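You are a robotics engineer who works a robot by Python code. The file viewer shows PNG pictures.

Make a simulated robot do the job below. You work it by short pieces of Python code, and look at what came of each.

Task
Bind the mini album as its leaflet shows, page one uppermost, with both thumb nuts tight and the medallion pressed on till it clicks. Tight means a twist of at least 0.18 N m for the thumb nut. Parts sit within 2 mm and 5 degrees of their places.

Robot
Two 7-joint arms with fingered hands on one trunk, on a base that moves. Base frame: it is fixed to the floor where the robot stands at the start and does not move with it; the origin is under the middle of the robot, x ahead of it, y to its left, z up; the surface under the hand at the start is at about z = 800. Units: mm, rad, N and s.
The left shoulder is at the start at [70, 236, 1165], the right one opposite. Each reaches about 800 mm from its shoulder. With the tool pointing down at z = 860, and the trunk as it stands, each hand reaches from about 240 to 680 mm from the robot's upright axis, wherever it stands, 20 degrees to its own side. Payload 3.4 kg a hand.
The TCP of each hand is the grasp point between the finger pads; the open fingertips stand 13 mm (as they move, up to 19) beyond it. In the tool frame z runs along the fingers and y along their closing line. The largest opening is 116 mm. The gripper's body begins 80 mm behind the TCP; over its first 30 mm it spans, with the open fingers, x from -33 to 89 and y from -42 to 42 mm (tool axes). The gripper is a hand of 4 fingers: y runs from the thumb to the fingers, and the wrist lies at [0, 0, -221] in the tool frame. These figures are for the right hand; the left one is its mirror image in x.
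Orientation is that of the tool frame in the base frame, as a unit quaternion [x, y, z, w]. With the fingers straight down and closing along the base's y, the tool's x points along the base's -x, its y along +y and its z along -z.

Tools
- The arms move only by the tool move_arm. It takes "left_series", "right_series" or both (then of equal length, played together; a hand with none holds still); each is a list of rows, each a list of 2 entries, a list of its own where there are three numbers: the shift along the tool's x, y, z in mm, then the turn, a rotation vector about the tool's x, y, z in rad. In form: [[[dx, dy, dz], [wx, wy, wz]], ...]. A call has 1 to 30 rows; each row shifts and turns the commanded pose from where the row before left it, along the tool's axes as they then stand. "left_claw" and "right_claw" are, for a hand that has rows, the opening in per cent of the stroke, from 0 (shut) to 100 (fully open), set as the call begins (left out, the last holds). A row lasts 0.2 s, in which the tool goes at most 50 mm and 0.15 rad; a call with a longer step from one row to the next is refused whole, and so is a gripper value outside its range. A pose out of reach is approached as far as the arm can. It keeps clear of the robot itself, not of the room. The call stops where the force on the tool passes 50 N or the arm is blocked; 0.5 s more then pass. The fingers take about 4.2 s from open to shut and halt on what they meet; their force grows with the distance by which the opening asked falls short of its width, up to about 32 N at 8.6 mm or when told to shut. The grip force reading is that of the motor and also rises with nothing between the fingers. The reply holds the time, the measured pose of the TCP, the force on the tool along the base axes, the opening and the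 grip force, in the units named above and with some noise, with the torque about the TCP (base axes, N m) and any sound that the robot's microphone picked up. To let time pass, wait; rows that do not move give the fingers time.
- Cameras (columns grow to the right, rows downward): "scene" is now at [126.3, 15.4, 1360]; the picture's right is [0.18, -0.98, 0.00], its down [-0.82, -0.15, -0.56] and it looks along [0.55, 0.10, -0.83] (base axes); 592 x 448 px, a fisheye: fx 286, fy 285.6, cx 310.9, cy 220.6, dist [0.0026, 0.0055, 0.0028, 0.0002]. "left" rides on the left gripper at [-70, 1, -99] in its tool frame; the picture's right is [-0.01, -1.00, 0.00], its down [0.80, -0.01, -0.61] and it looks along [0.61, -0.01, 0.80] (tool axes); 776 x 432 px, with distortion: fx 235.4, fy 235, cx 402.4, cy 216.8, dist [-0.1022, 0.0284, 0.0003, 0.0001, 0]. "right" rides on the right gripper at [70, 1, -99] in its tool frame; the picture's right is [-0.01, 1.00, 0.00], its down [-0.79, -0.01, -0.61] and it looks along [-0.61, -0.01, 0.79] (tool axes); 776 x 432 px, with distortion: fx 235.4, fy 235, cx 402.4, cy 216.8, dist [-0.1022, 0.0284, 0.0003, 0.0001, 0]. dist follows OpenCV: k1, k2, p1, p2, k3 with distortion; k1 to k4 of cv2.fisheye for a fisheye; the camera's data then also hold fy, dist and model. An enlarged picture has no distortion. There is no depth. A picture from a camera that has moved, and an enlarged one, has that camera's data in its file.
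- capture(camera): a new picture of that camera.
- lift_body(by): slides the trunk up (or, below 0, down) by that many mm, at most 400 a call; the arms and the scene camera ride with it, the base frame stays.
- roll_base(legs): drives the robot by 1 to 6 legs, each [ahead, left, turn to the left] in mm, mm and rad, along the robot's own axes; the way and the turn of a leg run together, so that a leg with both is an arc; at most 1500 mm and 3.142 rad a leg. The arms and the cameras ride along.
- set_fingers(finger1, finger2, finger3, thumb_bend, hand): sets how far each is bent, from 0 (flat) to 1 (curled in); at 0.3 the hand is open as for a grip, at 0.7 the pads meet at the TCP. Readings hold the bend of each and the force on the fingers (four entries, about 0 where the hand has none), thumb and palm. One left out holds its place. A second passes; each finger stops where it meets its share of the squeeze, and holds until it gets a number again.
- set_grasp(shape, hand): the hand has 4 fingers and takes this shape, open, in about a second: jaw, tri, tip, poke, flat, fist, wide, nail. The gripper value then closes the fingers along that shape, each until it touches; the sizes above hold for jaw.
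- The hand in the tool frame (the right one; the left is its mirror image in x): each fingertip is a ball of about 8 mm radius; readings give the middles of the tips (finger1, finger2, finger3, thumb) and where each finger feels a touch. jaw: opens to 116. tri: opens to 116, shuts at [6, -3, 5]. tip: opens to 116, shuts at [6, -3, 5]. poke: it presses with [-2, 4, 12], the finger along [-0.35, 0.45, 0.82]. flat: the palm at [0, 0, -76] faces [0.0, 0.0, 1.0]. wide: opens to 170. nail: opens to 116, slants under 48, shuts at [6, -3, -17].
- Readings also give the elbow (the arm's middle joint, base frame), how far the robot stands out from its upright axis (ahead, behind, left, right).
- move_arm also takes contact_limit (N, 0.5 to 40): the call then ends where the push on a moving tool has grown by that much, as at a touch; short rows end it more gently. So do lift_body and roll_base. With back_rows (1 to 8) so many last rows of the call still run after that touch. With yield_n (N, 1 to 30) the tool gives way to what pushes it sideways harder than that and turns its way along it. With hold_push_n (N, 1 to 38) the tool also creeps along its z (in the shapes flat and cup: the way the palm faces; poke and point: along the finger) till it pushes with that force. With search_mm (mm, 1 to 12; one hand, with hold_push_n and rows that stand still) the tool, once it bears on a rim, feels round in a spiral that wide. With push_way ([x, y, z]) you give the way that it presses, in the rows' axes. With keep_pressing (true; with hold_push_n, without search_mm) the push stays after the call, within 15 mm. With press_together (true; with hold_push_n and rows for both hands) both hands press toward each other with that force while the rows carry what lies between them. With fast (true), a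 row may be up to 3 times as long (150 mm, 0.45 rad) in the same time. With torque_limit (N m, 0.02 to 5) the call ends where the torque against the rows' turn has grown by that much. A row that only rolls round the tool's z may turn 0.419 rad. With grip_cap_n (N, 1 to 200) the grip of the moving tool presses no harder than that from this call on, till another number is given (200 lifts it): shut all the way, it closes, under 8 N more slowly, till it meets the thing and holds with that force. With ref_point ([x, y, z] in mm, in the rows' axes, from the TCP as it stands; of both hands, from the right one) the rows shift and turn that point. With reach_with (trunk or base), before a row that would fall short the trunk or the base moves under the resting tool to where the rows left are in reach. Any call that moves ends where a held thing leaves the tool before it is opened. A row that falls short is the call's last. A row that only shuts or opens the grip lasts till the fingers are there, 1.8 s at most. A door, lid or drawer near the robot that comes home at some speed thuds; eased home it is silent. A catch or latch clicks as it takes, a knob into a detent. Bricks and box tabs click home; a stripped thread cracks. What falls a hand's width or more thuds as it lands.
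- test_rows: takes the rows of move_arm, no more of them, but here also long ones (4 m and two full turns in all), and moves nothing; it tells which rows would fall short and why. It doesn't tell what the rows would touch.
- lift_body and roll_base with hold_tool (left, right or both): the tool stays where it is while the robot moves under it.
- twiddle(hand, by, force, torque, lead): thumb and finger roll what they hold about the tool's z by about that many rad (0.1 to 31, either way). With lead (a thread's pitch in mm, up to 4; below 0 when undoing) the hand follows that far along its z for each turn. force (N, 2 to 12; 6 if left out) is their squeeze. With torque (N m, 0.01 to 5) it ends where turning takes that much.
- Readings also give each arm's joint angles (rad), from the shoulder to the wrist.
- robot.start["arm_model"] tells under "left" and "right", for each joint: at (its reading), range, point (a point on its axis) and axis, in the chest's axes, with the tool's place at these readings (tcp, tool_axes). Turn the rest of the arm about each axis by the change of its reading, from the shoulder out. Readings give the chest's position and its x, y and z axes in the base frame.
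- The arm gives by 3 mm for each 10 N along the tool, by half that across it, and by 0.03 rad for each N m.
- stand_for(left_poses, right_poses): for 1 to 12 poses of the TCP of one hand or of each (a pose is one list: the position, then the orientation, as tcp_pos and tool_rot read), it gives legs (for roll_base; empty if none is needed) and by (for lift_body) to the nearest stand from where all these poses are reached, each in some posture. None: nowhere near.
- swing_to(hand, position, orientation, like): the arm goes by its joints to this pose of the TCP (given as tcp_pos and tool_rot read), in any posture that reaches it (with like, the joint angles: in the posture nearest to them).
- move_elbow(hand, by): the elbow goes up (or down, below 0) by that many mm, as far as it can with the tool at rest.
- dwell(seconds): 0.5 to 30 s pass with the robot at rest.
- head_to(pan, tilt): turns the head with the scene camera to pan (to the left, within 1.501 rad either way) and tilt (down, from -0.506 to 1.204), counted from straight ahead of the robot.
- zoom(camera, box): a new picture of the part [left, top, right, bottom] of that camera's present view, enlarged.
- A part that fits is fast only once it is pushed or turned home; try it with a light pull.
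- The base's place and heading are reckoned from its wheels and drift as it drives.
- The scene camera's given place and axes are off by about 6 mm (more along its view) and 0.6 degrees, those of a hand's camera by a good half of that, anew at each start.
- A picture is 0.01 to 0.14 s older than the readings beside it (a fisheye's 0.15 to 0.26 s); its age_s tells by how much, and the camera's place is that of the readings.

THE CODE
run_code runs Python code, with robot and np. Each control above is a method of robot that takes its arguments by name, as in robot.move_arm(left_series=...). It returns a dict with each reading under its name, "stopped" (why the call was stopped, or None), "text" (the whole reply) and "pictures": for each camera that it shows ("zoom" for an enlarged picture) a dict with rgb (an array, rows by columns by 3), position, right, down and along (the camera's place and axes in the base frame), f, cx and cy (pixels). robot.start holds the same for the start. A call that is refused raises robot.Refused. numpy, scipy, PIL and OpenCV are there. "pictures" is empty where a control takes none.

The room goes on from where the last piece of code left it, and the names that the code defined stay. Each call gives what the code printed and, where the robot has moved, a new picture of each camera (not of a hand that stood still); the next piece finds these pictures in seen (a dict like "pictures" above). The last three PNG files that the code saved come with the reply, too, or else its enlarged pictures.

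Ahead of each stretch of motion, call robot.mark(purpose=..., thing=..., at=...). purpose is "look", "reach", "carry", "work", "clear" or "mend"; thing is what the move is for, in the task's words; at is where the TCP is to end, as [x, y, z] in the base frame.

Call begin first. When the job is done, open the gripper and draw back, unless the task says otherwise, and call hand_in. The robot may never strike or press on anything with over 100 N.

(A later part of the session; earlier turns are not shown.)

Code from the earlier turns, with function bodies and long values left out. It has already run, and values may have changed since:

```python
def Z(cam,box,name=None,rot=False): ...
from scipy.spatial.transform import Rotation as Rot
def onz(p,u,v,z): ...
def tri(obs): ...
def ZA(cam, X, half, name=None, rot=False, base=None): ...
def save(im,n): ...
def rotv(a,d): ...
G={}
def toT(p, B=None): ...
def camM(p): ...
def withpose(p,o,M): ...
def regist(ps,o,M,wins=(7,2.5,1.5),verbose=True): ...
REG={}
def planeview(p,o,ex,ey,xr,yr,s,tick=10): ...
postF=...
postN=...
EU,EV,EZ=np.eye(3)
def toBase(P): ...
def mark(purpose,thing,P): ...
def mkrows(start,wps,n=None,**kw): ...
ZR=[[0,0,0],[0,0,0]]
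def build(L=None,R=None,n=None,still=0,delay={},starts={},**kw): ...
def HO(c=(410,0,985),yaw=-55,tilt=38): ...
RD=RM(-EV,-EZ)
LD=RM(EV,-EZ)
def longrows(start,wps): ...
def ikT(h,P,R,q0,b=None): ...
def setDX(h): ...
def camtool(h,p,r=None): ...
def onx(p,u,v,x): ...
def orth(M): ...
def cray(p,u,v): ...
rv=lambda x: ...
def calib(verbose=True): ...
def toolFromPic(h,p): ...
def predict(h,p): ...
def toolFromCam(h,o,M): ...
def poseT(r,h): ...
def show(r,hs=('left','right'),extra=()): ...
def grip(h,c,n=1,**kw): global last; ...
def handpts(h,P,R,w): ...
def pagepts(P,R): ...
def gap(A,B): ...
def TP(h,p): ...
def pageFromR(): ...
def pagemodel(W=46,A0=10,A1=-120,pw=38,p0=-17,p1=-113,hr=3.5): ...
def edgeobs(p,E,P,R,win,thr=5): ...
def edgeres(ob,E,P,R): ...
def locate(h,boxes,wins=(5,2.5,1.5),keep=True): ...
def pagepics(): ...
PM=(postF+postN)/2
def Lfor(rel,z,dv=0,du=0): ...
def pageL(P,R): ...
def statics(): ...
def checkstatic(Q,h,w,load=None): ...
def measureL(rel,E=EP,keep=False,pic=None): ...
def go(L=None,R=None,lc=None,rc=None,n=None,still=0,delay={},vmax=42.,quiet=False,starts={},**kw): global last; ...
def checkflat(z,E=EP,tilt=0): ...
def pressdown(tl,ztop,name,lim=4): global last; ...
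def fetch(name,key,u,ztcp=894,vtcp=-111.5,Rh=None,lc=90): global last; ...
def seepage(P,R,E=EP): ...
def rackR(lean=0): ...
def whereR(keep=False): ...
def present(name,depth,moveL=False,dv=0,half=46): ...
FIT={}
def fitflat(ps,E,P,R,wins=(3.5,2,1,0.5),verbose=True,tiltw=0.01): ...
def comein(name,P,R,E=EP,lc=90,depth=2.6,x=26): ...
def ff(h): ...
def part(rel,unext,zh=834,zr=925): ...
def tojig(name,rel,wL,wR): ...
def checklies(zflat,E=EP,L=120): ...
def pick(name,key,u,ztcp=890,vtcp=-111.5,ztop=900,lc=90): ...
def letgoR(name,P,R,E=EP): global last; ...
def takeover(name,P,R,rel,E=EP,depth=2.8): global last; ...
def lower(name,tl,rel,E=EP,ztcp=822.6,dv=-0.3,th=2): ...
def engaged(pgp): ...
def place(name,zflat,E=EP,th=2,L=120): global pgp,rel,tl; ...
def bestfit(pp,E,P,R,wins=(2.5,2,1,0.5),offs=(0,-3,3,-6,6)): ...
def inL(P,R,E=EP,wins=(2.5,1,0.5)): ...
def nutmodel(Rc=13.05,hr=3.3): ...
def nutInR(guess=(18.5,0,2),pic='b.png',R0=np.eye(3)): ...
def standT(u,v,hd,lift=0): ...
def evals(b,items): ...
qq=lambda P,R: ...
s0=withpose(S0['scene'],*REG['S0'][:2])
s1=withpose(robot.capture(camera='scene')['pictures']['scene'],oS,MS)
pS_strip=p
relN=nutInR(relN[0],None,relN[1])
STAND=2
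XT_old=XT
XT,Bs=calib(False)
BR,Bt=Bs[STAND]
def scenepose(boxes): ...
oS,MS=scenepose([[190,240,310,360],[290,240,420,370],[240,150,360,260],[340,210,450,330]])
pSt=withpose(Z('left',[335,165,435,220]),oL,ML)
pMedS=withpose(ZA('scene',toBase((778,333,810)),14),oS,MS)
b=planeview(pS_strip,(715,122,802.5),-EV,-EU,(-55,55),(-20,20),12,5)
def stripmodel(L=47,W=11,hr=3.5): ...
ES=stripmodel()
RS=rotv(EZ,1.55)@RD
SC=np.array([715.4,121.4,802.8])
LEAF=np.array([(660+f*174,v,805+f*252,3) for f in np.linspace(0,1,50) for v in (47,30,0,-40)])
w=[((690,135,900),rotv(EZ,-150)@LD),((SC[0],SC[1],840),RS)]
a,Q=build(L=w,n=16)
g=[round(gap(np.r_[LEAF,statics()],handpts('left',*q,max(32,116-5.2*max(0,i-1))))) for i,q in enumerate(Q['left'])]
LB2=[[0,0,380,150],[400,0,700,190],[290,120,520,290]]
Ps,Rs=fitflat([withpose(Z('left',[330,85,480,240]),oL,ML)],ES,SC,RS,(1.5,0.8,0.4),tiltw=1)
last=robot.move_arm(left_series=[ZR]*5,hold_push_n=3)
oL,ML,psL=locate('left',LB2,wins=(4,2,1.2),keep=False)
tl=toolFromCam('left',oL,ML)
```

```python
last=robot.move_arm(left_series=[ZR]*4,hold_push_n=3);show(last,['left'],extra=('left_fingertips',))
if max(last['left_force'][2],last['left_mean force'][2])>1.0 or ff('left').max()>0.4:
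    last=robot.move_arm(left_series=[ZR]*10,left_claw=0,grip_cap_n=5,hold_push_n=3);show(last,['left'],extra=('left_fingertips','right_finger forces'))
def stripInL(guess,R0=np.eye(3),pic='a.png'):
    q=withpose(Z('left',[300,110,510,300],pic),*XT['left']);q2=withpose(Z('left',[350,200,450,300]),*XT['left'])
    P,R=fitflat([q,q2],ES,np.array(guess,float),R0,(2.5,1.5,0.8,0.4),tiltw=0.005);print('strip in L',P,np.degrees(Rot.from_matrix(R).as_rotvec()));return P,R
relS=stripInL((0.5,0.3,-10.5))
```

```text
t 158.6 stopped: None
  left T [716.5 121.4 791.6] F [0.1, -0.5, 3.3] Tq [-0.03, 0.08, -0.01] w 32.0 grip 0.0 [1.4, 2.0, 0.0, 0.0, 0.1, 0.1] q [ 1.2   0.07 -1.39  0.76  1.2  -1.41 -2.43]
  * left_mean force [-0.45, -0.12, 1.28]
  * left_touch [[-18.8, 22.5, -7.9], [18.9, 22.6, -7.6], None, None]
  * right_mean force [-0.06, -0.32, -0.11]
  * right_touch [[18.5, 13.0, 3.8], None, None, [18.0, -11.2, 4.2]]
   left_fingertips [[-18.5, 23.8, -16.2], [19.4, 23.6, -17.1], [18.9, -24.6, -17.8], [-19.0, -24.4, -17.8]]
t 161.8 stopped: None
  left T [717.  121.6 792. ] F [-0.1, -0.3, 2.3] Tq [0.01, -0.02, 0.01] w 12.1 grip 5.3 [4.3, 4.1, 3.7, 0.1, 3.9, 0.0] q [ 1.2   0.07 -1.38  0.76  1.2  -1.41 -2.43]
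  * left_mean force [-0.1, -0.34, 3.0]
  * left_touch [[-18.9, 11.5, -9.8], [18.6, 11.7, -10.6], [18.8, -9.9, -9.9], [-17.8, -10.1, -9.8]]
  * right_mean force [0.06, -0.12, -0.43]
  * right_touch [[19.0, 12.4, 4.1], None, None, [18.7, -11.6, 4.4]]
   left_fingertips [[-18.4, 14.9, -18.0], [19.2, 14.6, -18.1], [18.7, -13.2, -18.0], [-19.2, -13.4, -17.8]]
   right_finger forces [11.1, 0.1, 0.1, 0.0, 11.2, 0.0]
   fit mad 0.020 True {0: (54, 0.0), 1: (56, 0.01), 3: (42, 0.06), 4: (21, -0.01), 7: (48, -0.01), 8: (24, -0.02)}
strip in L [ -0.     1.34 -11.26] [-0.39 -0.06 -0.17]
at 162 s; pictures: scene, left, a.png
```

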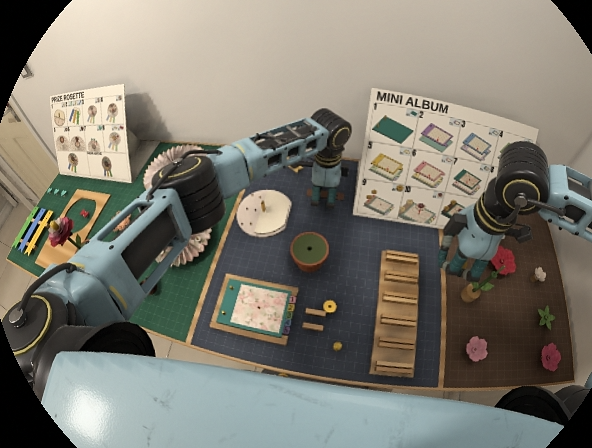

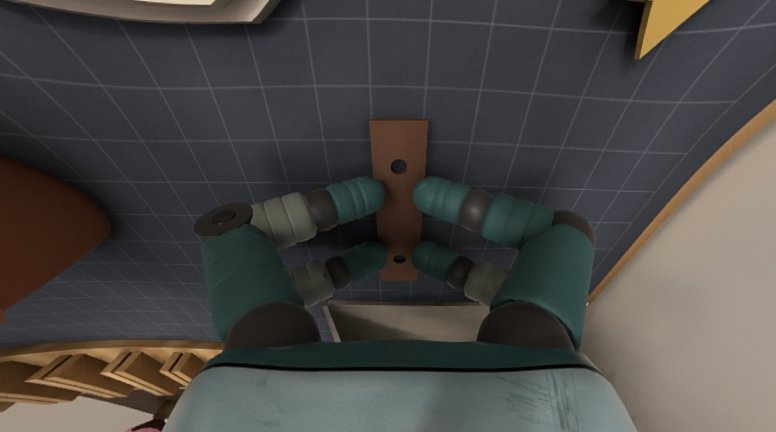

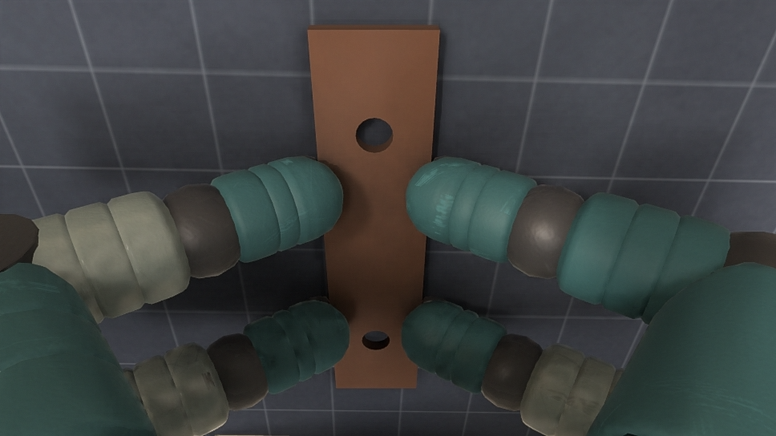

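```python
PL,RL=poseT(last,'left');LS=rotv(EZ,-90)@LD
mark('carry','binding strip',(PM[0],PM[1],808))
go(L=[(PL+[0,0,22],RL)],vmax=8)
relS=stripInL(*relS)
if ff('left').min()>2 and FIT['ok'] and abs(relS[0][2]+11.2)<1.5:
    go(L=[((700,121,900),RS,28),((513,98,905),LS,30)])
    relS=stripInL(*relS)
```

```text
t 163.2 stopped: None
  left T [715.2 121.1 813.5] F [-0.1, 1.1, -0.8] Tq [0.0, 0.0, 0.01] w 12.0 grip 5.1 [3.3, 3.4, 3.0, 0.0, 3.8, 0.0] q [ 1.23  0.1  -1.37  0.83  1.2  -1.45 -2.4 ]
  * left_touch [[-19.6, 12.4, -9.9], [17.8, 12.1, -10.1], [18.9, -10.0, -9.4], [-17.9, -9.5, -10.1]]
  * right_touch [[19.2, 12.9, 3.7], None, None, [16.8, -11.6, 3.6]]
   err left [-1.82 -0.44 -0.49] [ 0.08 -0.05 -0.02]
   fit mad 0.053 True {0: (57, -0.03), 1: (56, -0.02), 3: (23, -0.06), 4: (21, 0.04), 7: (48, -0.04), 8: (4, -0.17)}
strip in L [ -0.66   1.29 -11.25] [-1.67  0.43 -0.11]
t 167.2 stopped: None
  left T [513.   99.  905.5] F [0.5, 0.6, -0.2] Tq [0.01, 0.0, 0.0] w 11.9 grip 5.0 [3.6, 4.1, 3.6, 0.0, 3.8, 0.0] q [ 1.19  0.45 -1.32  1.98  1.28 -1.77 -0.11]
  * left_touch [[-19.5, 12.7, -9.4], [17.7, 11.6, -9.6], [19.5, -10.0, -9.2], [-18.2, -10.6, -9.1]]
  * right_touch [[19.1, 11.7, 3.7], None, None, [17.5, -12.0, 3.8]]
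   err left [0.02 1.01 0.54] [0.09 0.01 0.18]
   fit mad 0.023 True {0: (56, -0.0), 1: (55, 0.01), 3: (42, 0.02), 4: (21, -0.0), 7: (47, 0.0), 8: (22, 0.01)}
strip in L [  0.07   1.2  -10.76] [-1.41  0.24 -0.15]
at 167 s; pictures: scene, left, a.png
```

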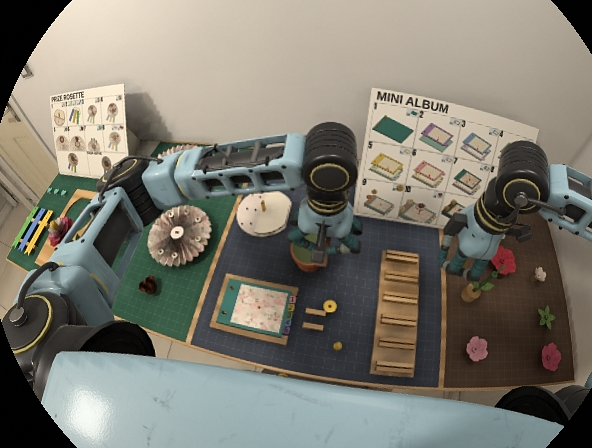

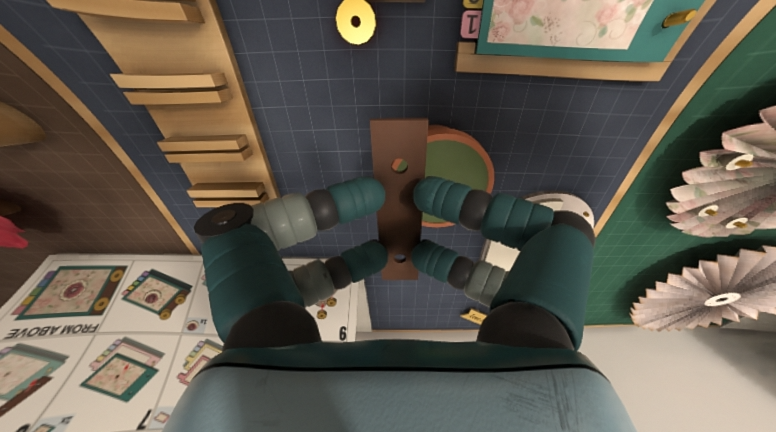

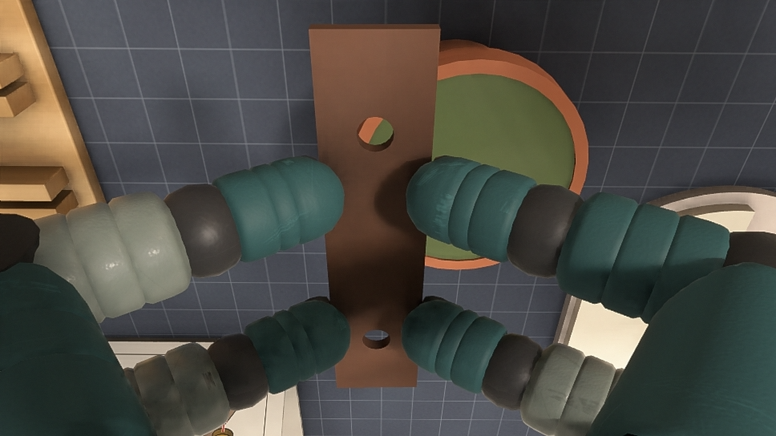

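```python
s2=withpose(seen['scene'],oS,MS)
print('dahlia',tri([(s0,27,232),(s1,96,168),(s2,62,230)]),tri([(s0,25,225),(s1,97,159),(s2,60,221)]))
print('elbow',BR@np.array(last['left_elbow'])+Bt,BR@np.array(last['right_elbow'])+Bt,'base',BR@np.r_[last['robot x, y, heading'][:2],0]+Bt,last['stands out'])
oL,ML,psL=locate('left',[[200,0,470,150],[450,40,720,220],[310,0,400,50]],wins=(4,2,1.2))
save(planeview(psL[2],(427,67,812),-EV,-EU,(-30,25),(-25,25),12,5),'a.png')
pNut1L=psL[2]
```

```text
dahlia (array([398.33, 672.93, 960.14]), [1.78, 0.97, 0.9]) (array([407.76, 662.34, 982.55]), [3.96, 2.95, 2.35])
elbow [ 445.62  394.36 1074.97] [ 351.07 -402.03 1213.62] base [134.53  63.9    0.25] [417.0, 263.0, 391.0, 531.0]
   grid n 158 mad 0.011 o [ 442.14   98.89 1006.39]
   tool vs predicted [-0.39 -0.03 -0.62] [ 0.   -0.11 -0.06]
at 167 s; pictures: a.png
```

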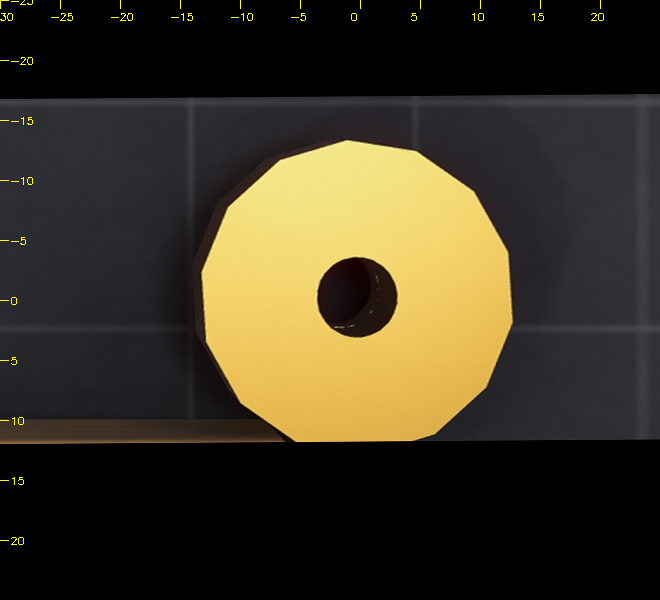

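```python
mark('carry','binding strip',(PM[0],PM[1],808))
last=robot.roll_base(legs=[[-118,173,0]]);show(last,extra=('robot x, y, heading',))
STAND=3
oL,ML,psL=locate('left',[[100,0,380,200],[380,0,600,180],[0,0,200,230]],wins=(9,4,2,1.2))
oR,MR,psR=locate('right',[[150,30,420,180],[380,30,600,180],[330,190,490,350]],wins=(9,4,2,1.2))
save(psL[0]['rgb'],'a.png')
```

```text
t 169.7 stopped: None
  left T [391.3 273.6 904.9] F [-0.1, -0.4, -0.1] Tq [0.0, 0.02, -0.03] w 11.9 grip 5.0 [3.6, 4.1, 3.7, 0.0, 3.8, 0.0] q [ 1.19  0.45 -1.32  1.97  1.28 -1.77 -0.12]
  right T [373.9  45.3 949.6] F [0.2, 0.2, -0.5] Tq [-0.02, 0.0, -0.02] w 13.8 grip 11.9 [11.3, 0.0, 0.0, 0.0, 11.2, 0.0] q [ 1.95  1.08 -1.94  2.3  -1.46  1.42  1.18]
  * left_touch [[-19.2, 12.1, -9.3], [18.0, 11.9, -10.0], [19.3, -8.7, -9.0], [-18.3, -10.2, -9.0]]
  * right_touch [[19.3, 11.7, 4.2], None, None, [18.1, -12.2, 4.2]]
   robot x, y, heading [-42.9, 237.3, 0.235]
   grid n 246 mad 0.029 o [ 322.01  273.77 1006.38]
   tool vs predicted [ 1.    0.51 -0.17] [0.09 0.1  0.11]
   grid n 249 mad 0.025 o [ 374.41  -24.5  1044.39]
   tool vs predicted [ 1.63 -1.99 -1.19] [0.03 0.06 0.06]
at 170 s; pictures: scene, right, left, a.png
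```

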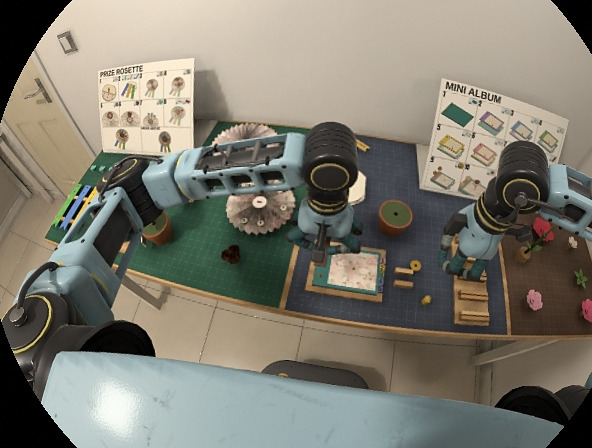

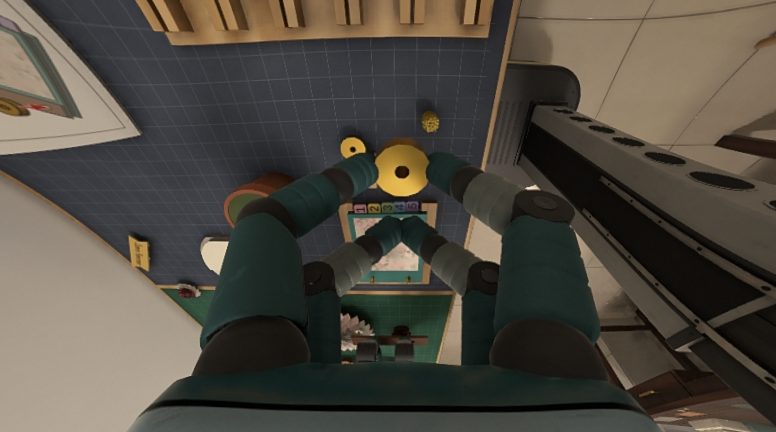

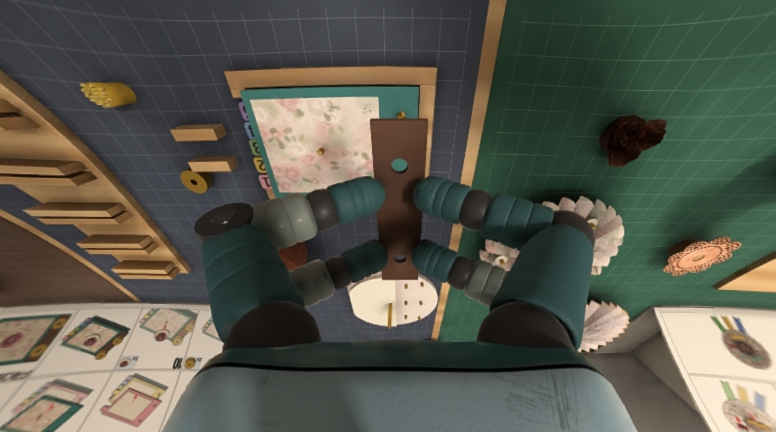

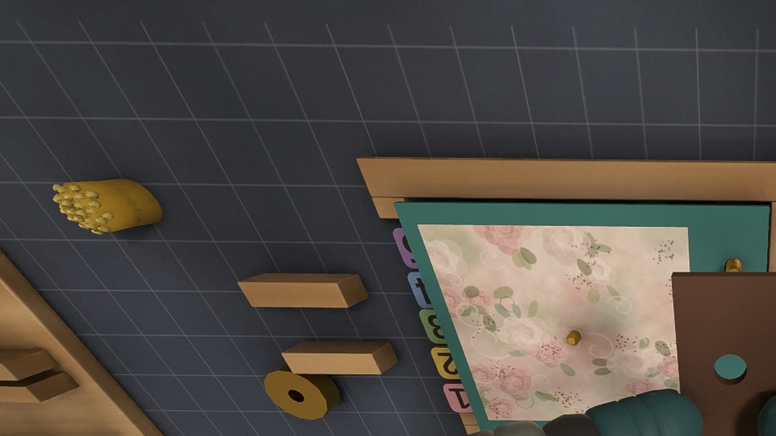

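```python
XT,Bs=calib(False);BR,Bt=Bs[STAND]
relS=stripInL(*relS,pic=None)
def Sfor(rel,z):
    w=Rot.from_matrix(rel[1]).as_rotvec();R=LS@rv([0,w[1],w[2]]).T;return (np.array([PM[0],PM[1],z])-R@rel[0],R)
LB3=[[100,0,400,130],[380,0,640,180],[0,0,200,230],[290,230,510,345]]
def measureS(rel):
    o,M,_=locate('left',LB3,wins=(4,2,1.2),keep=False);tl=toolFromCam('left',o,M)
    rel=stripInL(*rel);P=tl[0]+tl[1]@rel[0];R=tl[1]@rel[1]
    print('holes - posts: far',P+28*R[:,0]-postF,'near',P-28*R[:,0]-postN,np.degrees(Rot.from_matrix(R@LS.T).as_rotvec()));return tl,(P,R),rel
go(L=[Sfor(relS,835)],starts={'left':toolFromCam('left',oL,ML)},vmax=20)
tl,sp,relS=measureS(relS)
```

```text
fit mad 0.045 True {0: (57, -0.04), 1: (54, -0.03), 3: (40, -0.03), 4: (21, 0.04), 7: (40, -0.02), 8: (2, -0.3)}
strip in L [ -0.72   1.02 -10.98] [-1.13  0.61 -0.16]
t 171.6 stopped: None
  left T [396.3 273.7 824.4] F [0.0, 0.1, 0.3] Tq [-0.01, 0.01, -0.01] w 11.6 grip 5.5 [3.2, 3.5, 3.3, 0.1, 3.7, 0.0] q [ 1.07  0.45 -1.43  1.87  1.13 -1.62 -0.2 ]
  * left_touch [[-20.0, 11.6, -9.2], [17.3, 11.7, -10.0], [20.2, -10.4, -8.3], [-18.2, -10.0, -9.0]]
  * right_touch [[19.0, 12.5, 3.7], None, None, [18.2, -12.0, 4.0]]
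   err left [ 0.24 -0.33  0.38] [ 0.23  0.12 -0.16]
   grid n 141 mad 0.024 o [326.62 274.61 927.21]
   tool vs predicted [-0.53  0.48  0.37] [-0.04 -0.03 -0.01]
   fit mad 0.026 True {0: (56, 0.02), 1: (55, 0.02), 3: (42, 0.03), 4: (21, -0.02), 7: (48, -0.01), 8: (24, -0.01)}
strip in L [ -0.09   1.04 -10.69] [-0.89  0.09 -0.23]
holes - posts: far [0.29 0.03 8.42] near [0.39 0.14 8.73] [-0.71  0.61 -0.1 ]
at 172 s; pictures: scene, left, a.png
```

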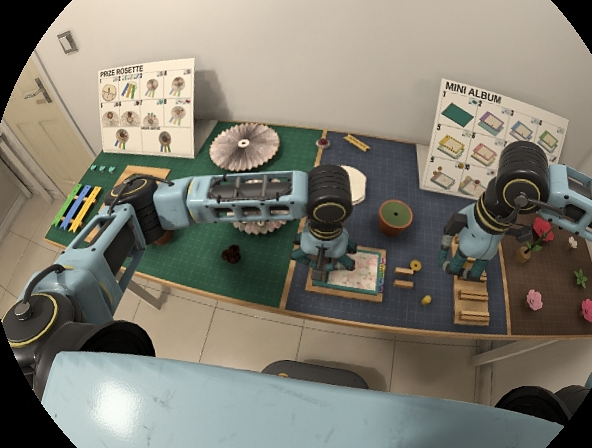

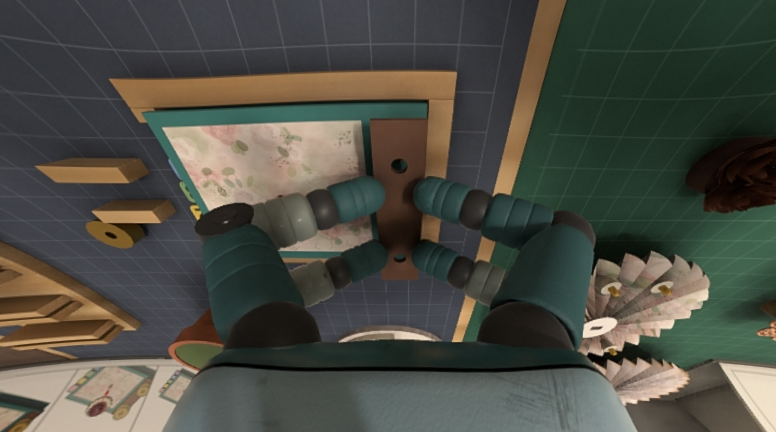

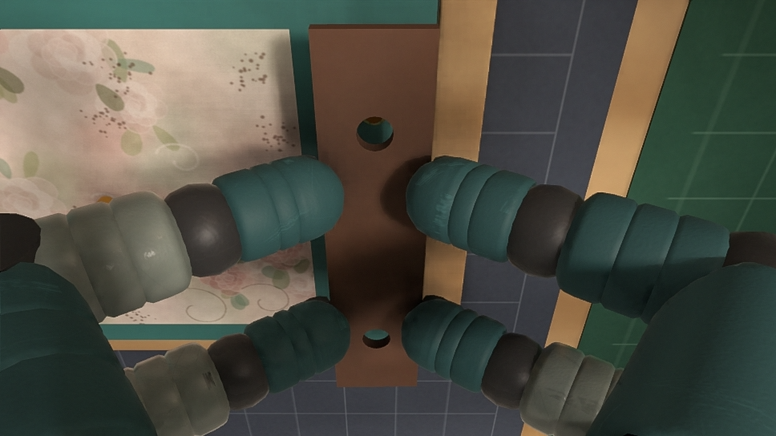

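```python
go(L=[Sfor(relS,832),Sfor(relS,818.6)],starts={'left':tl},n=7,contact_limit=2.5)
tl,sp,relS=measureS(relS)
```

```text
t 173.6 stopped: None
  left T [396.5 272.9 807.5] F [-0.4, -0.5, 1.8] Tq [0.03, 0.02, -0.02] w 11.6 grip 4.7 [3.5, 3.8, 3.6, 0.0, 3.9, 0.1] q [ 1.04  0.45 -1.45  1.86  1.09 -1.59 -0.2 ]
  * left_touch [[-19.8, 11.7, -8.8], [16.7, 12.1, -10.0], [20.3, -10.5, -9.2], [-18.9, -9.5, -9.3]]
  * right_touch [[19.1, 11.5, 4.1], None, None, [17.8, -11.9, 4.2]]
   err left [ 0.96 -1.18 -0.37] [-0.2   0.09 -0.05]
   grid n 119 mad 0.019 o [325.03 274.88 909.79]
   tool vs predicted [-1.31  0.89  0.48] [-0.01 -0.05 -0.04]
   fit mad 0.054 True {0: (56, -0.0), 1: (38, 0.01), 3: (42, -0.01), 4: (20, 0.0), 7: (19, -0.14), 8: (3, 0.23)}
strip in L [ -2.27   0.31 -16.41] [-0.32 -3.08  0.17]
holes - posts: far [-2.6   0.26 -3.84] near [-2.41  0.77 -1.  ] [-0.51  3.22 -0.49]
at 174 s; pictures: scene, left, a.png
```

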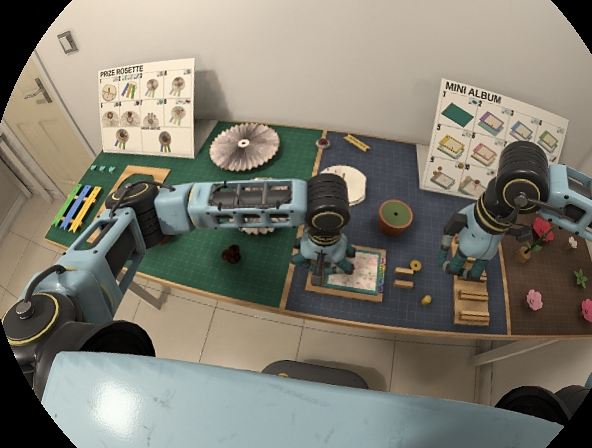

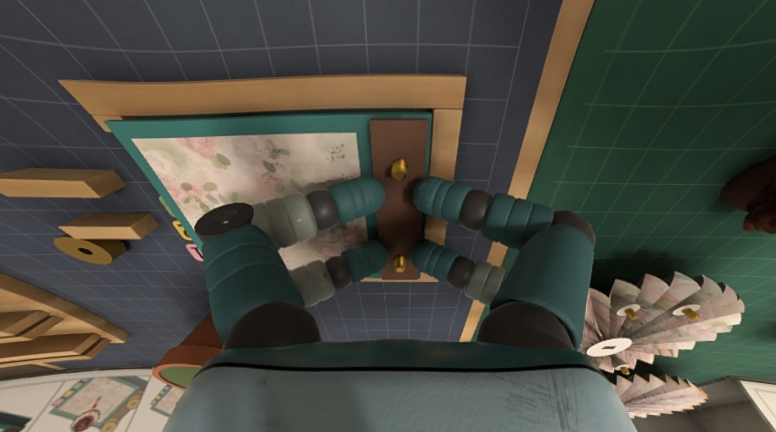

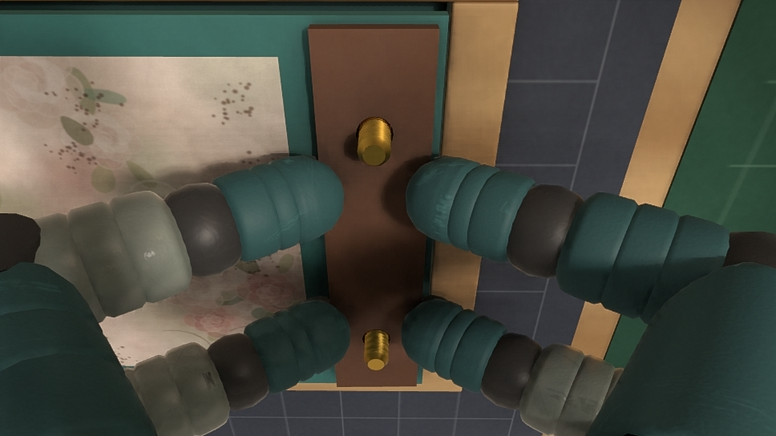

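```python
mark('clear','binding strip',(380,480,925))
last=robot.move_arm(left_series=[[[0,0,-1.0],[0,0,0]]]+[ZR]*3,left_claw=24);show(last,['left'])
def Nfor(rel,post,ztop,R0=RD):
    w=Rot.from_matrix(rel[1]).as_rotvec();n=rel[1][:,2];R=R0@rv(np.cross(n,[0,0,1.]));return (np.array([post[0],post[1],ztop])-R@rel[0],R)
relN=nutInR(relN[0],None,relN[1])
if ff('left').max()<1.5 and last['left_width']>24:
    PL,RL=poseT(last,'left');t=Nfor(relN,postF,847)
    wL=[(PL+[0,0,30],RL,14),(PL+[0,10,90],RL),((380,480,925),LS)];wR=[(t[0]+[0,-20,60],t[1]),(*t,20)]
    a,Q=build(L=wL,R=wR,delay={'right':4});g=[round(gap(handpts('left',*l,116),handpts('right',*r,20))) for l,r in zip(Q['left'],Q['right'])];print(g)
    if min(g)>25:
        mark('carry','thumb nut',t[0]);go(L=wL,R=wR,delay={'right':4})
```

```text
t 175.1 stopped: None
  left T [396.  273.3 808.9] F [-0.6, -0.2, 0.1] Tq [0.02, -0.01, -0.01] w 28.1 grip 0.0 [0.0, 0.0, 0.0, 0.1, 0.1, 0.0] q [ 1.04  0.45 -1.45  1.86  1.09 -1.59 -0.2 ]
  * left_mean force [-0.03, 0.11, 0.01]
  * right_mean force [-0.14, -0.14, 0.0]
  * right_touch [[19.1, 12.7, 4.7], None, None, [17.3, -11.9, 4.1]]
   fit mad 0.008 True {0: (46, -0.0), 7: (31, 0.01)}
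nut in R [18.14  0.17  1.49] [ 0.17  0.05 -7.7 ]
[116, 116, 115, 115, 115, 108, 86, 59, 46, 35, 26, 24, 24, 35, 49, 54]
at 175 s; pictures: scene, left, 857_zoom.png
```

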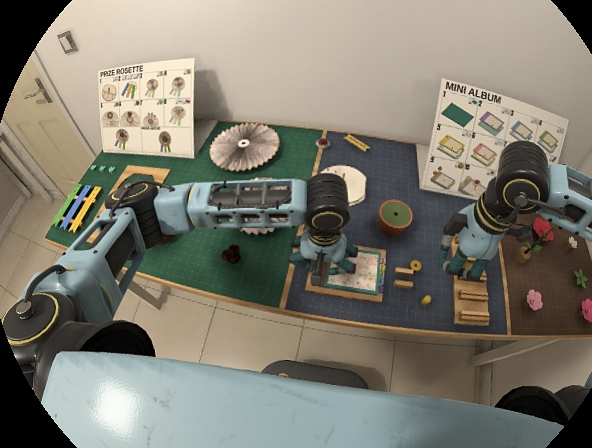

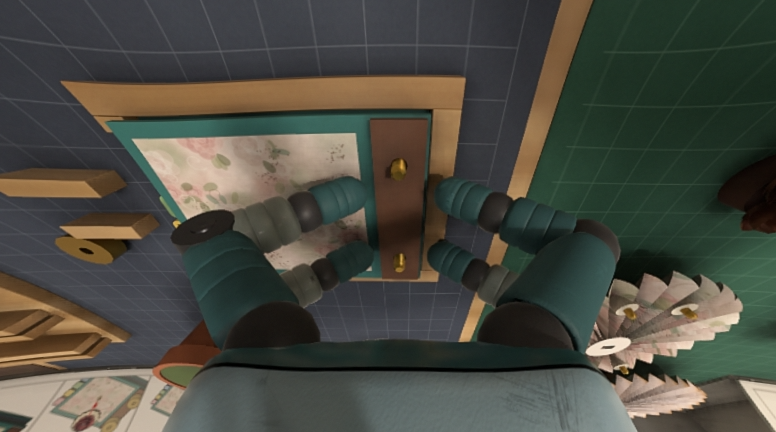

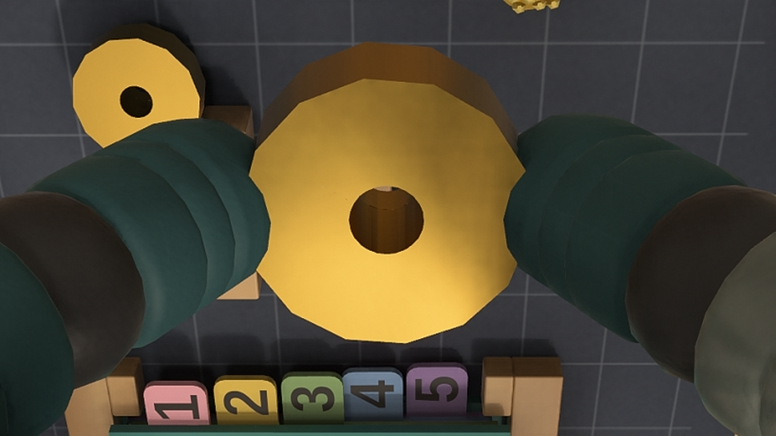

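```python
aL,QL=build(L=wL);aR,QR=build(R=wR);nL,nR=len(aL['left_series']),len(aR['right_series']);d=7;N=max(nL,nR+d)
QL=QL['left']+[QL['left'][-1]]*(N-nL);QR=[QR['right'][0]]*d+QR['right']
g=[round(gap(handpts('left',*l,116),handpts('right',*r,20))) for l,r in zip(QL,QR)];print(g)
RB3=[[60,0,330,200],[480,0,700,200],[250,190,560,300]]
def measureN(rel,post,pic='b.png',boxes=None):
    o,M,_=locate('right',boxes or RB3,wins=(4,2,1.2),keep=False);tr=toolFromCam('right',o,M)
    rel=nutInR(rel[0],pic,rel[1]);P=tr[0]+tr[1]@rel[0];R=tr[1]@rel[1]
    print('nut top - post',P-post,'bottom',P+12*R[:,2]-post,'rot',np.degrees(Rot.from_matrix(R@RD.T).as_rotvec()));return tr,(P,R),rel
if min(g)>25:
    mark('carry','thumb nut',t[0]);last=robot.move_arm(left_series=aL['left_series']+[ZR]*(N-nL),right_series=[ZR]*d+aR['right_series']);show(last)
    tr,npz,relN=measureN(relN,postF)
```

```text
[116, 116, 115, 116, 127, 153, 195, 231, 257, 257, 229, 190, 151, 114, 87, 71, 63, 57, 54]
t 180.2 stopped: None
  left T [379.5 479.8 923.1] F [-0.9, -1.1, -0.4] Tq [-0.04, 0.01, -0.02] w 28.1 grip 0.0 [0.0, 0.0, 0.0, 0.0, 0.0, 0.0] q [ 1.1   1.23 -1.14  2.29  1.44 -1.66 -0.54]
  right T [423.5 291.7 849.4] F [0.4, -0.2, 0.1] Tq [0.04, 0.0, 0.02] w 13.8 grip 12.2 [11.3, 0.1, 0.0, 0.1, 11.2, 0.0] q [ 1.62  0.08 -1.91  1.55 -1.51  1.24  1.45]
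  * right_touch [[19.3, 11.7, 3.8], None, None, [18.7, -11.6, 4.1]]
   grid n 81 mad 0.009 o [423.19 224.57 945.66]
   tool vs predicted [ 0.14 -0.35 -0.54] [ 0.04  0.04 -0.17]
   fit mad 0.012 True {0: (46, -0.0), 7: (32, 0.02)}
nut in R [18.12  0.17  1.54] [ 0.27 -0.08 -7.87]
nut top - post [-0.02  0.21 20.69] bottom [-0.02  0.18  8.69] rot [-0.14  0.05  8.05]
at 180 s; pictures: scene, right, left, b.png
```

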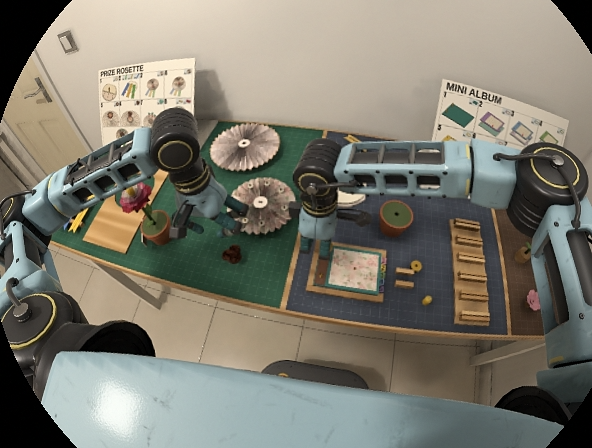

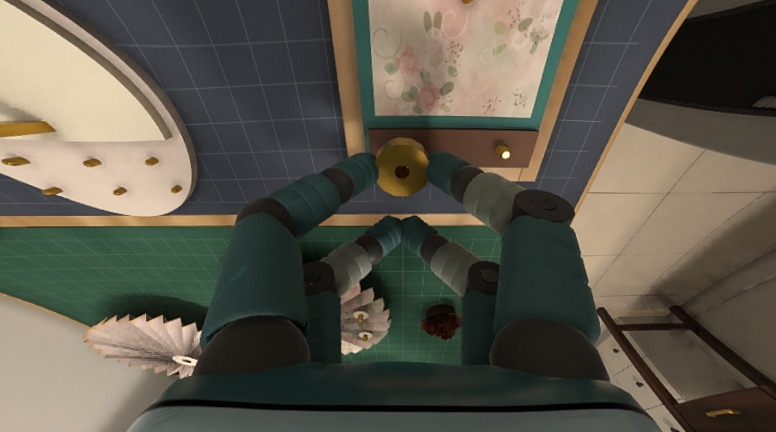

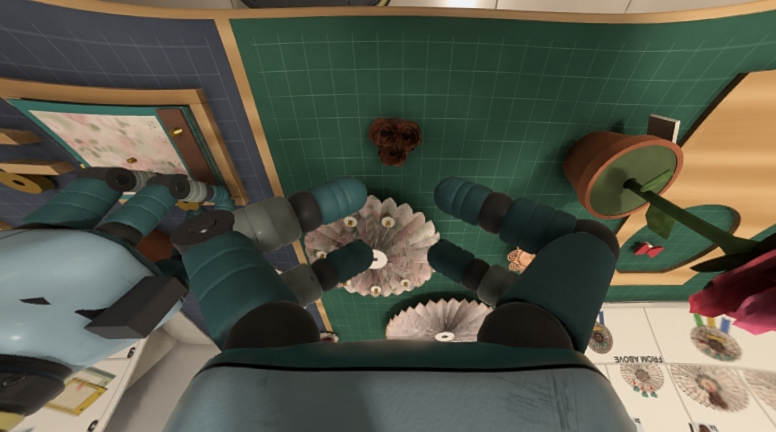

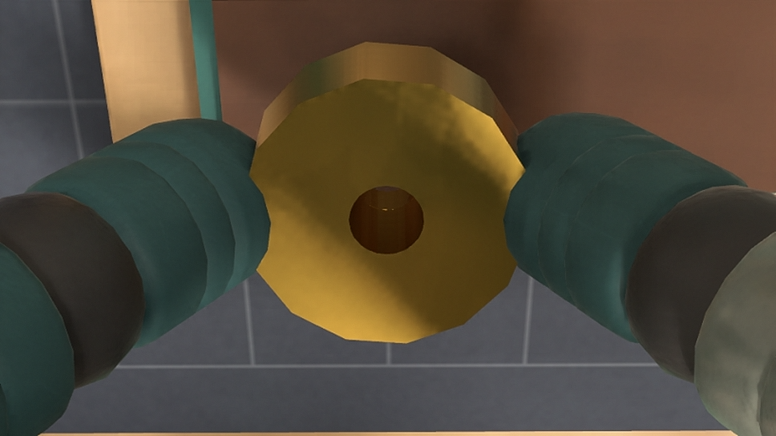

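```python
t=Nfor(relN,postF,831.5);mark('carry','thumb nut',t[0])
go(R=[t],starts={'right':tr},n=9,contact_limit=2.5)
tr,npz,relN=measureN(relN,postF)
p=Z('left',[140,165,240,235],'a.png',True)
```

```text
t 182.2 stopped: stopped in row 8 (right hand): the force on the tool changed by as much as was asked; the commanded pose now lies on the row's line, as far along as the tool got
  right T [425.8 290.8 838.6] F [0.3, -0.2, -1.0] Tq [0.01, 0.0, 0.0] w 14.1 grip 12.0 [11.6, 0.0, 0.0, 0.0, 11.5, 0.0] q [ 1.6   0.08 -1.92  1.55 -1.53  1.22  1.46]
  * right_touch [[19.0, 13.1, 4.6], None, None, [18.1, -12.2, 4.1]]
  * stopped in row 8 (right hand) the force on the tool changed by as much as was asked; the commanded pose now lies on the row's line, as far along as the tool got
   err right [ 2.1 -0.3  5.6] [ 0.22 -0.27 -0.11]
   grid n 71 mad 0.011 o [422.83 223.6  934.79]
   tool vs predicted [-1.7   0.17 -0.15] [ 0.02  0.07 -0.07]
   fit mad 0.012 True {0: (47, -0.0), 7: (32, 0.02)}
nut in R [18.81  0.59  1.44] [ 1.31 -2.69 -5.97]
nut top - post [-0.07 -0.8  10.24] bottom [ 0.16 -0.2  -1.74] rot [ 2.83 -1.26  5.79]
at 182 s; pictures: scene, right, b.png, a.png
```

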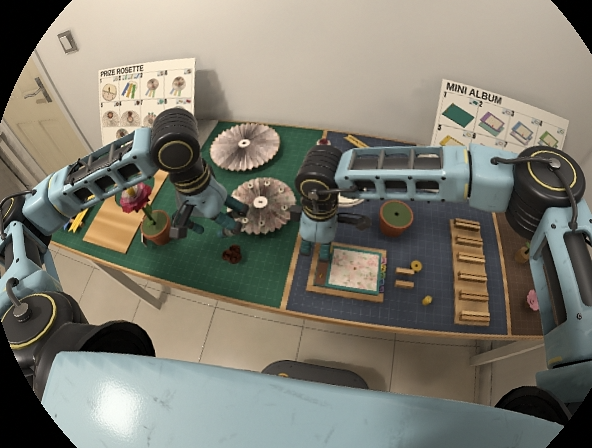

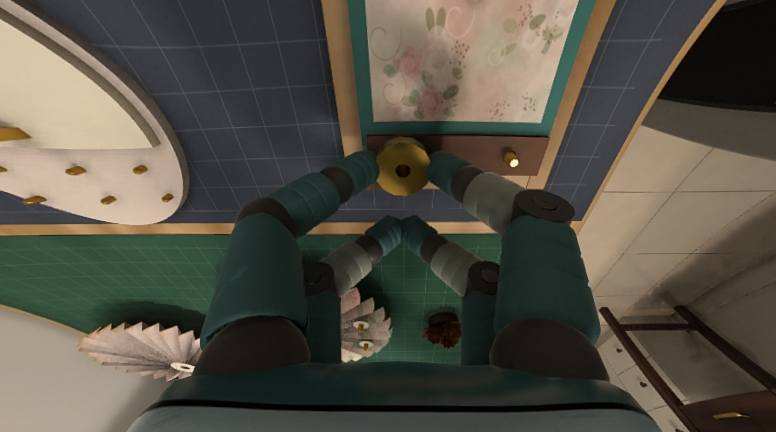

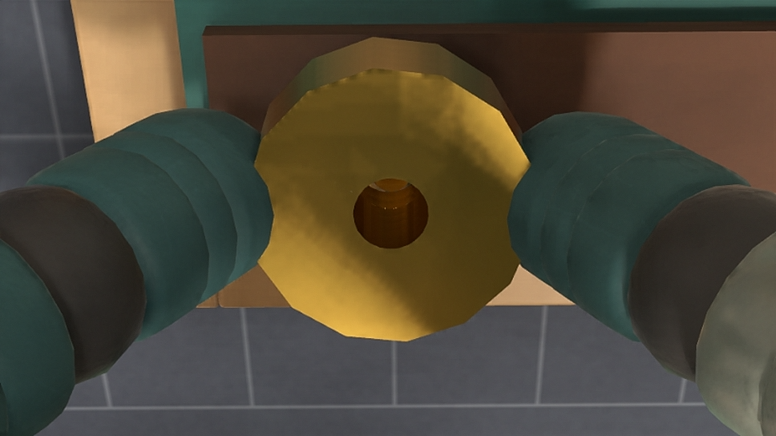

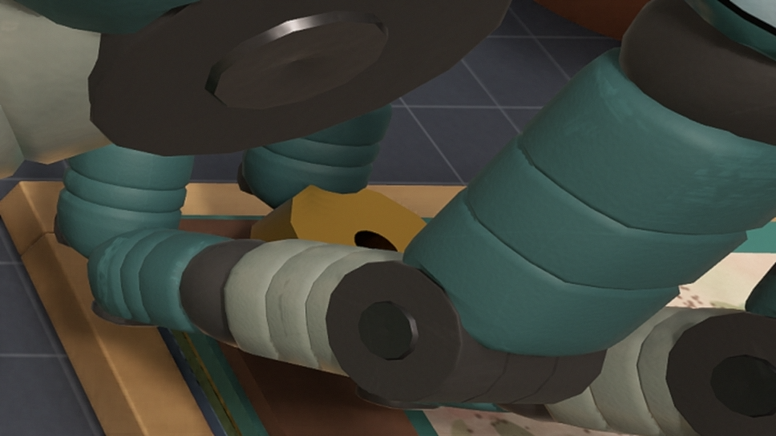

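```python
mark('work','thumb nut',tr[0])
rows=[[[-0.7,0,0],[0,0,0.05]]]+[[[0,0,0],[0,0,0.14]]]*9
last=robot.move_arm(right_series=rows,ref_point=[18.5,0.4,8],hold_push_n=2,torque_limit=0.12);show(last,['right'])
RB4=[[0,0,330,200],[440,0,776,200],[250,0,560,140],[250,190,560,340]]
tr,npz,relN=measureN(relN,postF,boxes=RB4)
```

```text
t 184.9 stopped: None
  right T [440.6 277.8 834.4] F [-0.4, 1.7, 2.0] Tq [0.01, 0.02, -0.02] w 13.8 grip 12.5 [12.4, 0.1, 0.0, 0.0, 10.8, 0.0] q [ 1.6   0.11 -1.94  1.51 -1.52  1.21  2.71]
  * right_touch [[19.7, 12.3, 3.6], None, None, [17.5, -11.7, 4.0]]
   grid n 80 mad 0.019 o [377.37 260.77 931.14]
   tool vs predicted [ 1.69 -0.84  0.06] [0.03 0.12 0.08]
   fit mad 0.013 True {0: (48, -0.01), 7: (32, 0.01)}
nut in R [18.03  0.67  1.08] [ 0.32 -0.12 -9.65]
nut top - post [1.15 0.04 6.7 ] bottom [ 1.15  0.03 -5.3 ] rot [ -0.05  -0.04 -65.72]
at 185 s; pictures: scene, right, b.png
```

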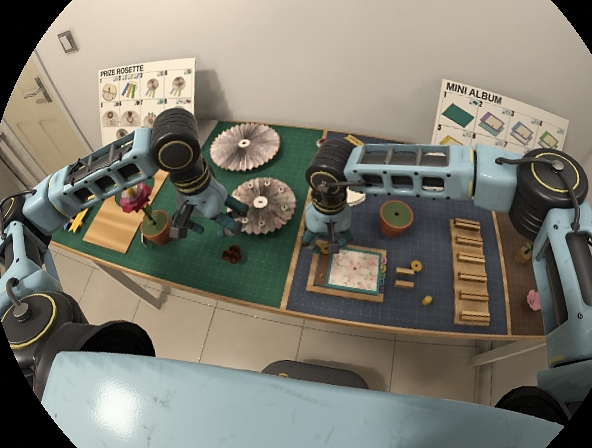

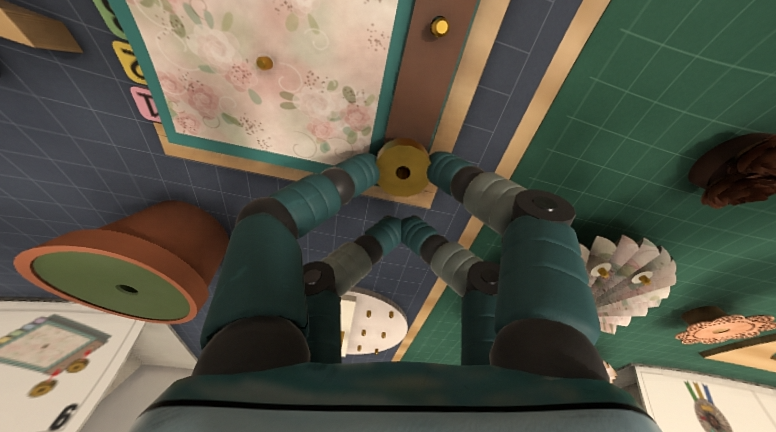

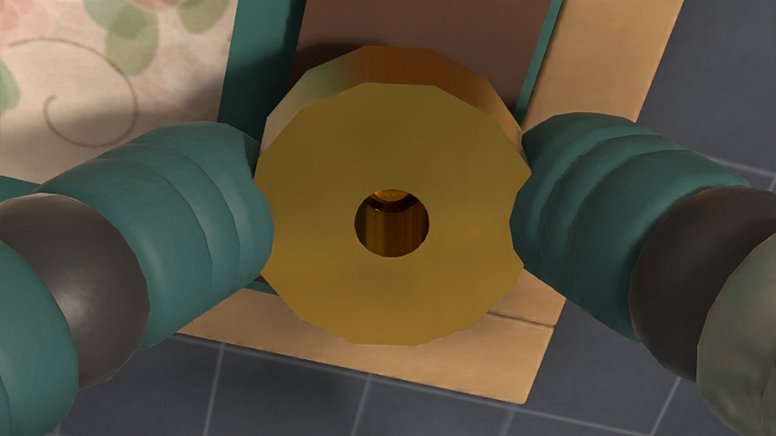

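```python
o,M,_=locate('right',RB4,wins=(4,2,1.2),keep=False)
print('near post now',onz(withpose(seen['right'],o,M),440.5,27,826.9)-postN)
mark('work','thumb nut',tr[0])
last=robot.twiddle(hand='right',by=3.14,lead=1.0,force=6,torque=0.25);print(last['text'])
tr,npz,relN=measureN(relN,postF,boxes=RB4)
```

```text
grid n 80 mad 0.019 o [377.37 260.76 931.14]
   tool vs predicted [ 1.69 -0.84  0.06] [0.03 0.12 0.08]
near post now [ 0.36 -0.61 -0.12]
time_s: 210.1
left_tcp_pos: [256.0, 555.9, 925.3]
left_tool_rot: [0.993, 0.12, 0.0, 0.001]
left_force: [0.0, -0.2, 0.0]
left_mean force: [-0.02, 0.01, -0.05]
left_torque: [0.0, 0.02, 0.01]
left_width: 28.1
left_finger_force: 0.0
left_shape: nail
left_bend: [0.64, 0.65, 0.65, 0.48]
left_finger forces: [0.0, 0.0, 0.1, 0.0, 0.0, 0.1]
left_fingertips: [[-18.6, 21.8, -18.1], [19.2, 21.8, -18.2], [18.2, -21.4, -17.1], [-19.4, -22.1, -17.7]]
left_joint angles: [1.1, 1.227, -1.14, 2.292, 1.442, -1.658, -0.543]
left_elbow: [18.7, 750.0, 1124.0]
right_tcp_pos: [364.3, 374.1, 837.2]
right_tool_rot: [0.999, 0.042, -0.005, 0.002]
right_force: [-0.3, -0.8, -0.2]
right_mean force: [-0.03, -0.9, -0.51]
right_torque: [-0.02, -0.03, 0.03]
right_width: 3.2
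right_finger_force: 6.1
right_shape: tip
right_bend: [0.71, 0.6, 0.67, 0.7]
right_finger forces: [0.1, 6.0, 4.6, 0.0, 0.0, 0.0]
right_fingertips: [[18.9, 5.2, 4.7], [-18.6, 22.3, 4.8], [-18.9, -12.9, 4.3], [19.1, -6.4, 5.0]]
right_touch: [-, [-18.2, 17.1, 5.6], [-19.0, -6.3, 4.0], -]
right_joint angles: [1.541, 0.12, -1.864, 1.499, -1.571, 1.278, -0.035]
right_elbow: [347.5, 82.7, 1152.0]
trunk travel left (down, up): [-672.0, 268.0]
robot x, y, heading: [-42.9, 237.3, 0.235]
stands out: [524.0, 263.0, 554.0, 305.0]
chest position: [-38.6, 238.7, 1166.2]
chest axes: [[0.9722, 0.234, -0.0026], [-0.234, 0.9722, -0.001], [0.0023, 0.0016, 1.0]]
head pan, tilt: [0.185, 0.977]
fingers rolled: 0.401
strokes: 2
stopped: the grip shut on nothing
   grid n 116 mad 0.023 o [507.92 265.52 931.94]
   tool vs predicted [-0.6  -1.16 -1.02] [-0.06  0.01 -0.12]
   fit mad 0.148 False {0: (9, 0.03), 7: (5, 0.11)}
nut in R [16.22  0.48  3.65] [ 12.64   2.06 -28.74]
nut top - post [33.13  0.44  5.54] bottom [33.17  3.01 -6.18] rot [  8.1  -12.03 109.61]
at 210 s; pictures: scene, right, b.png
```

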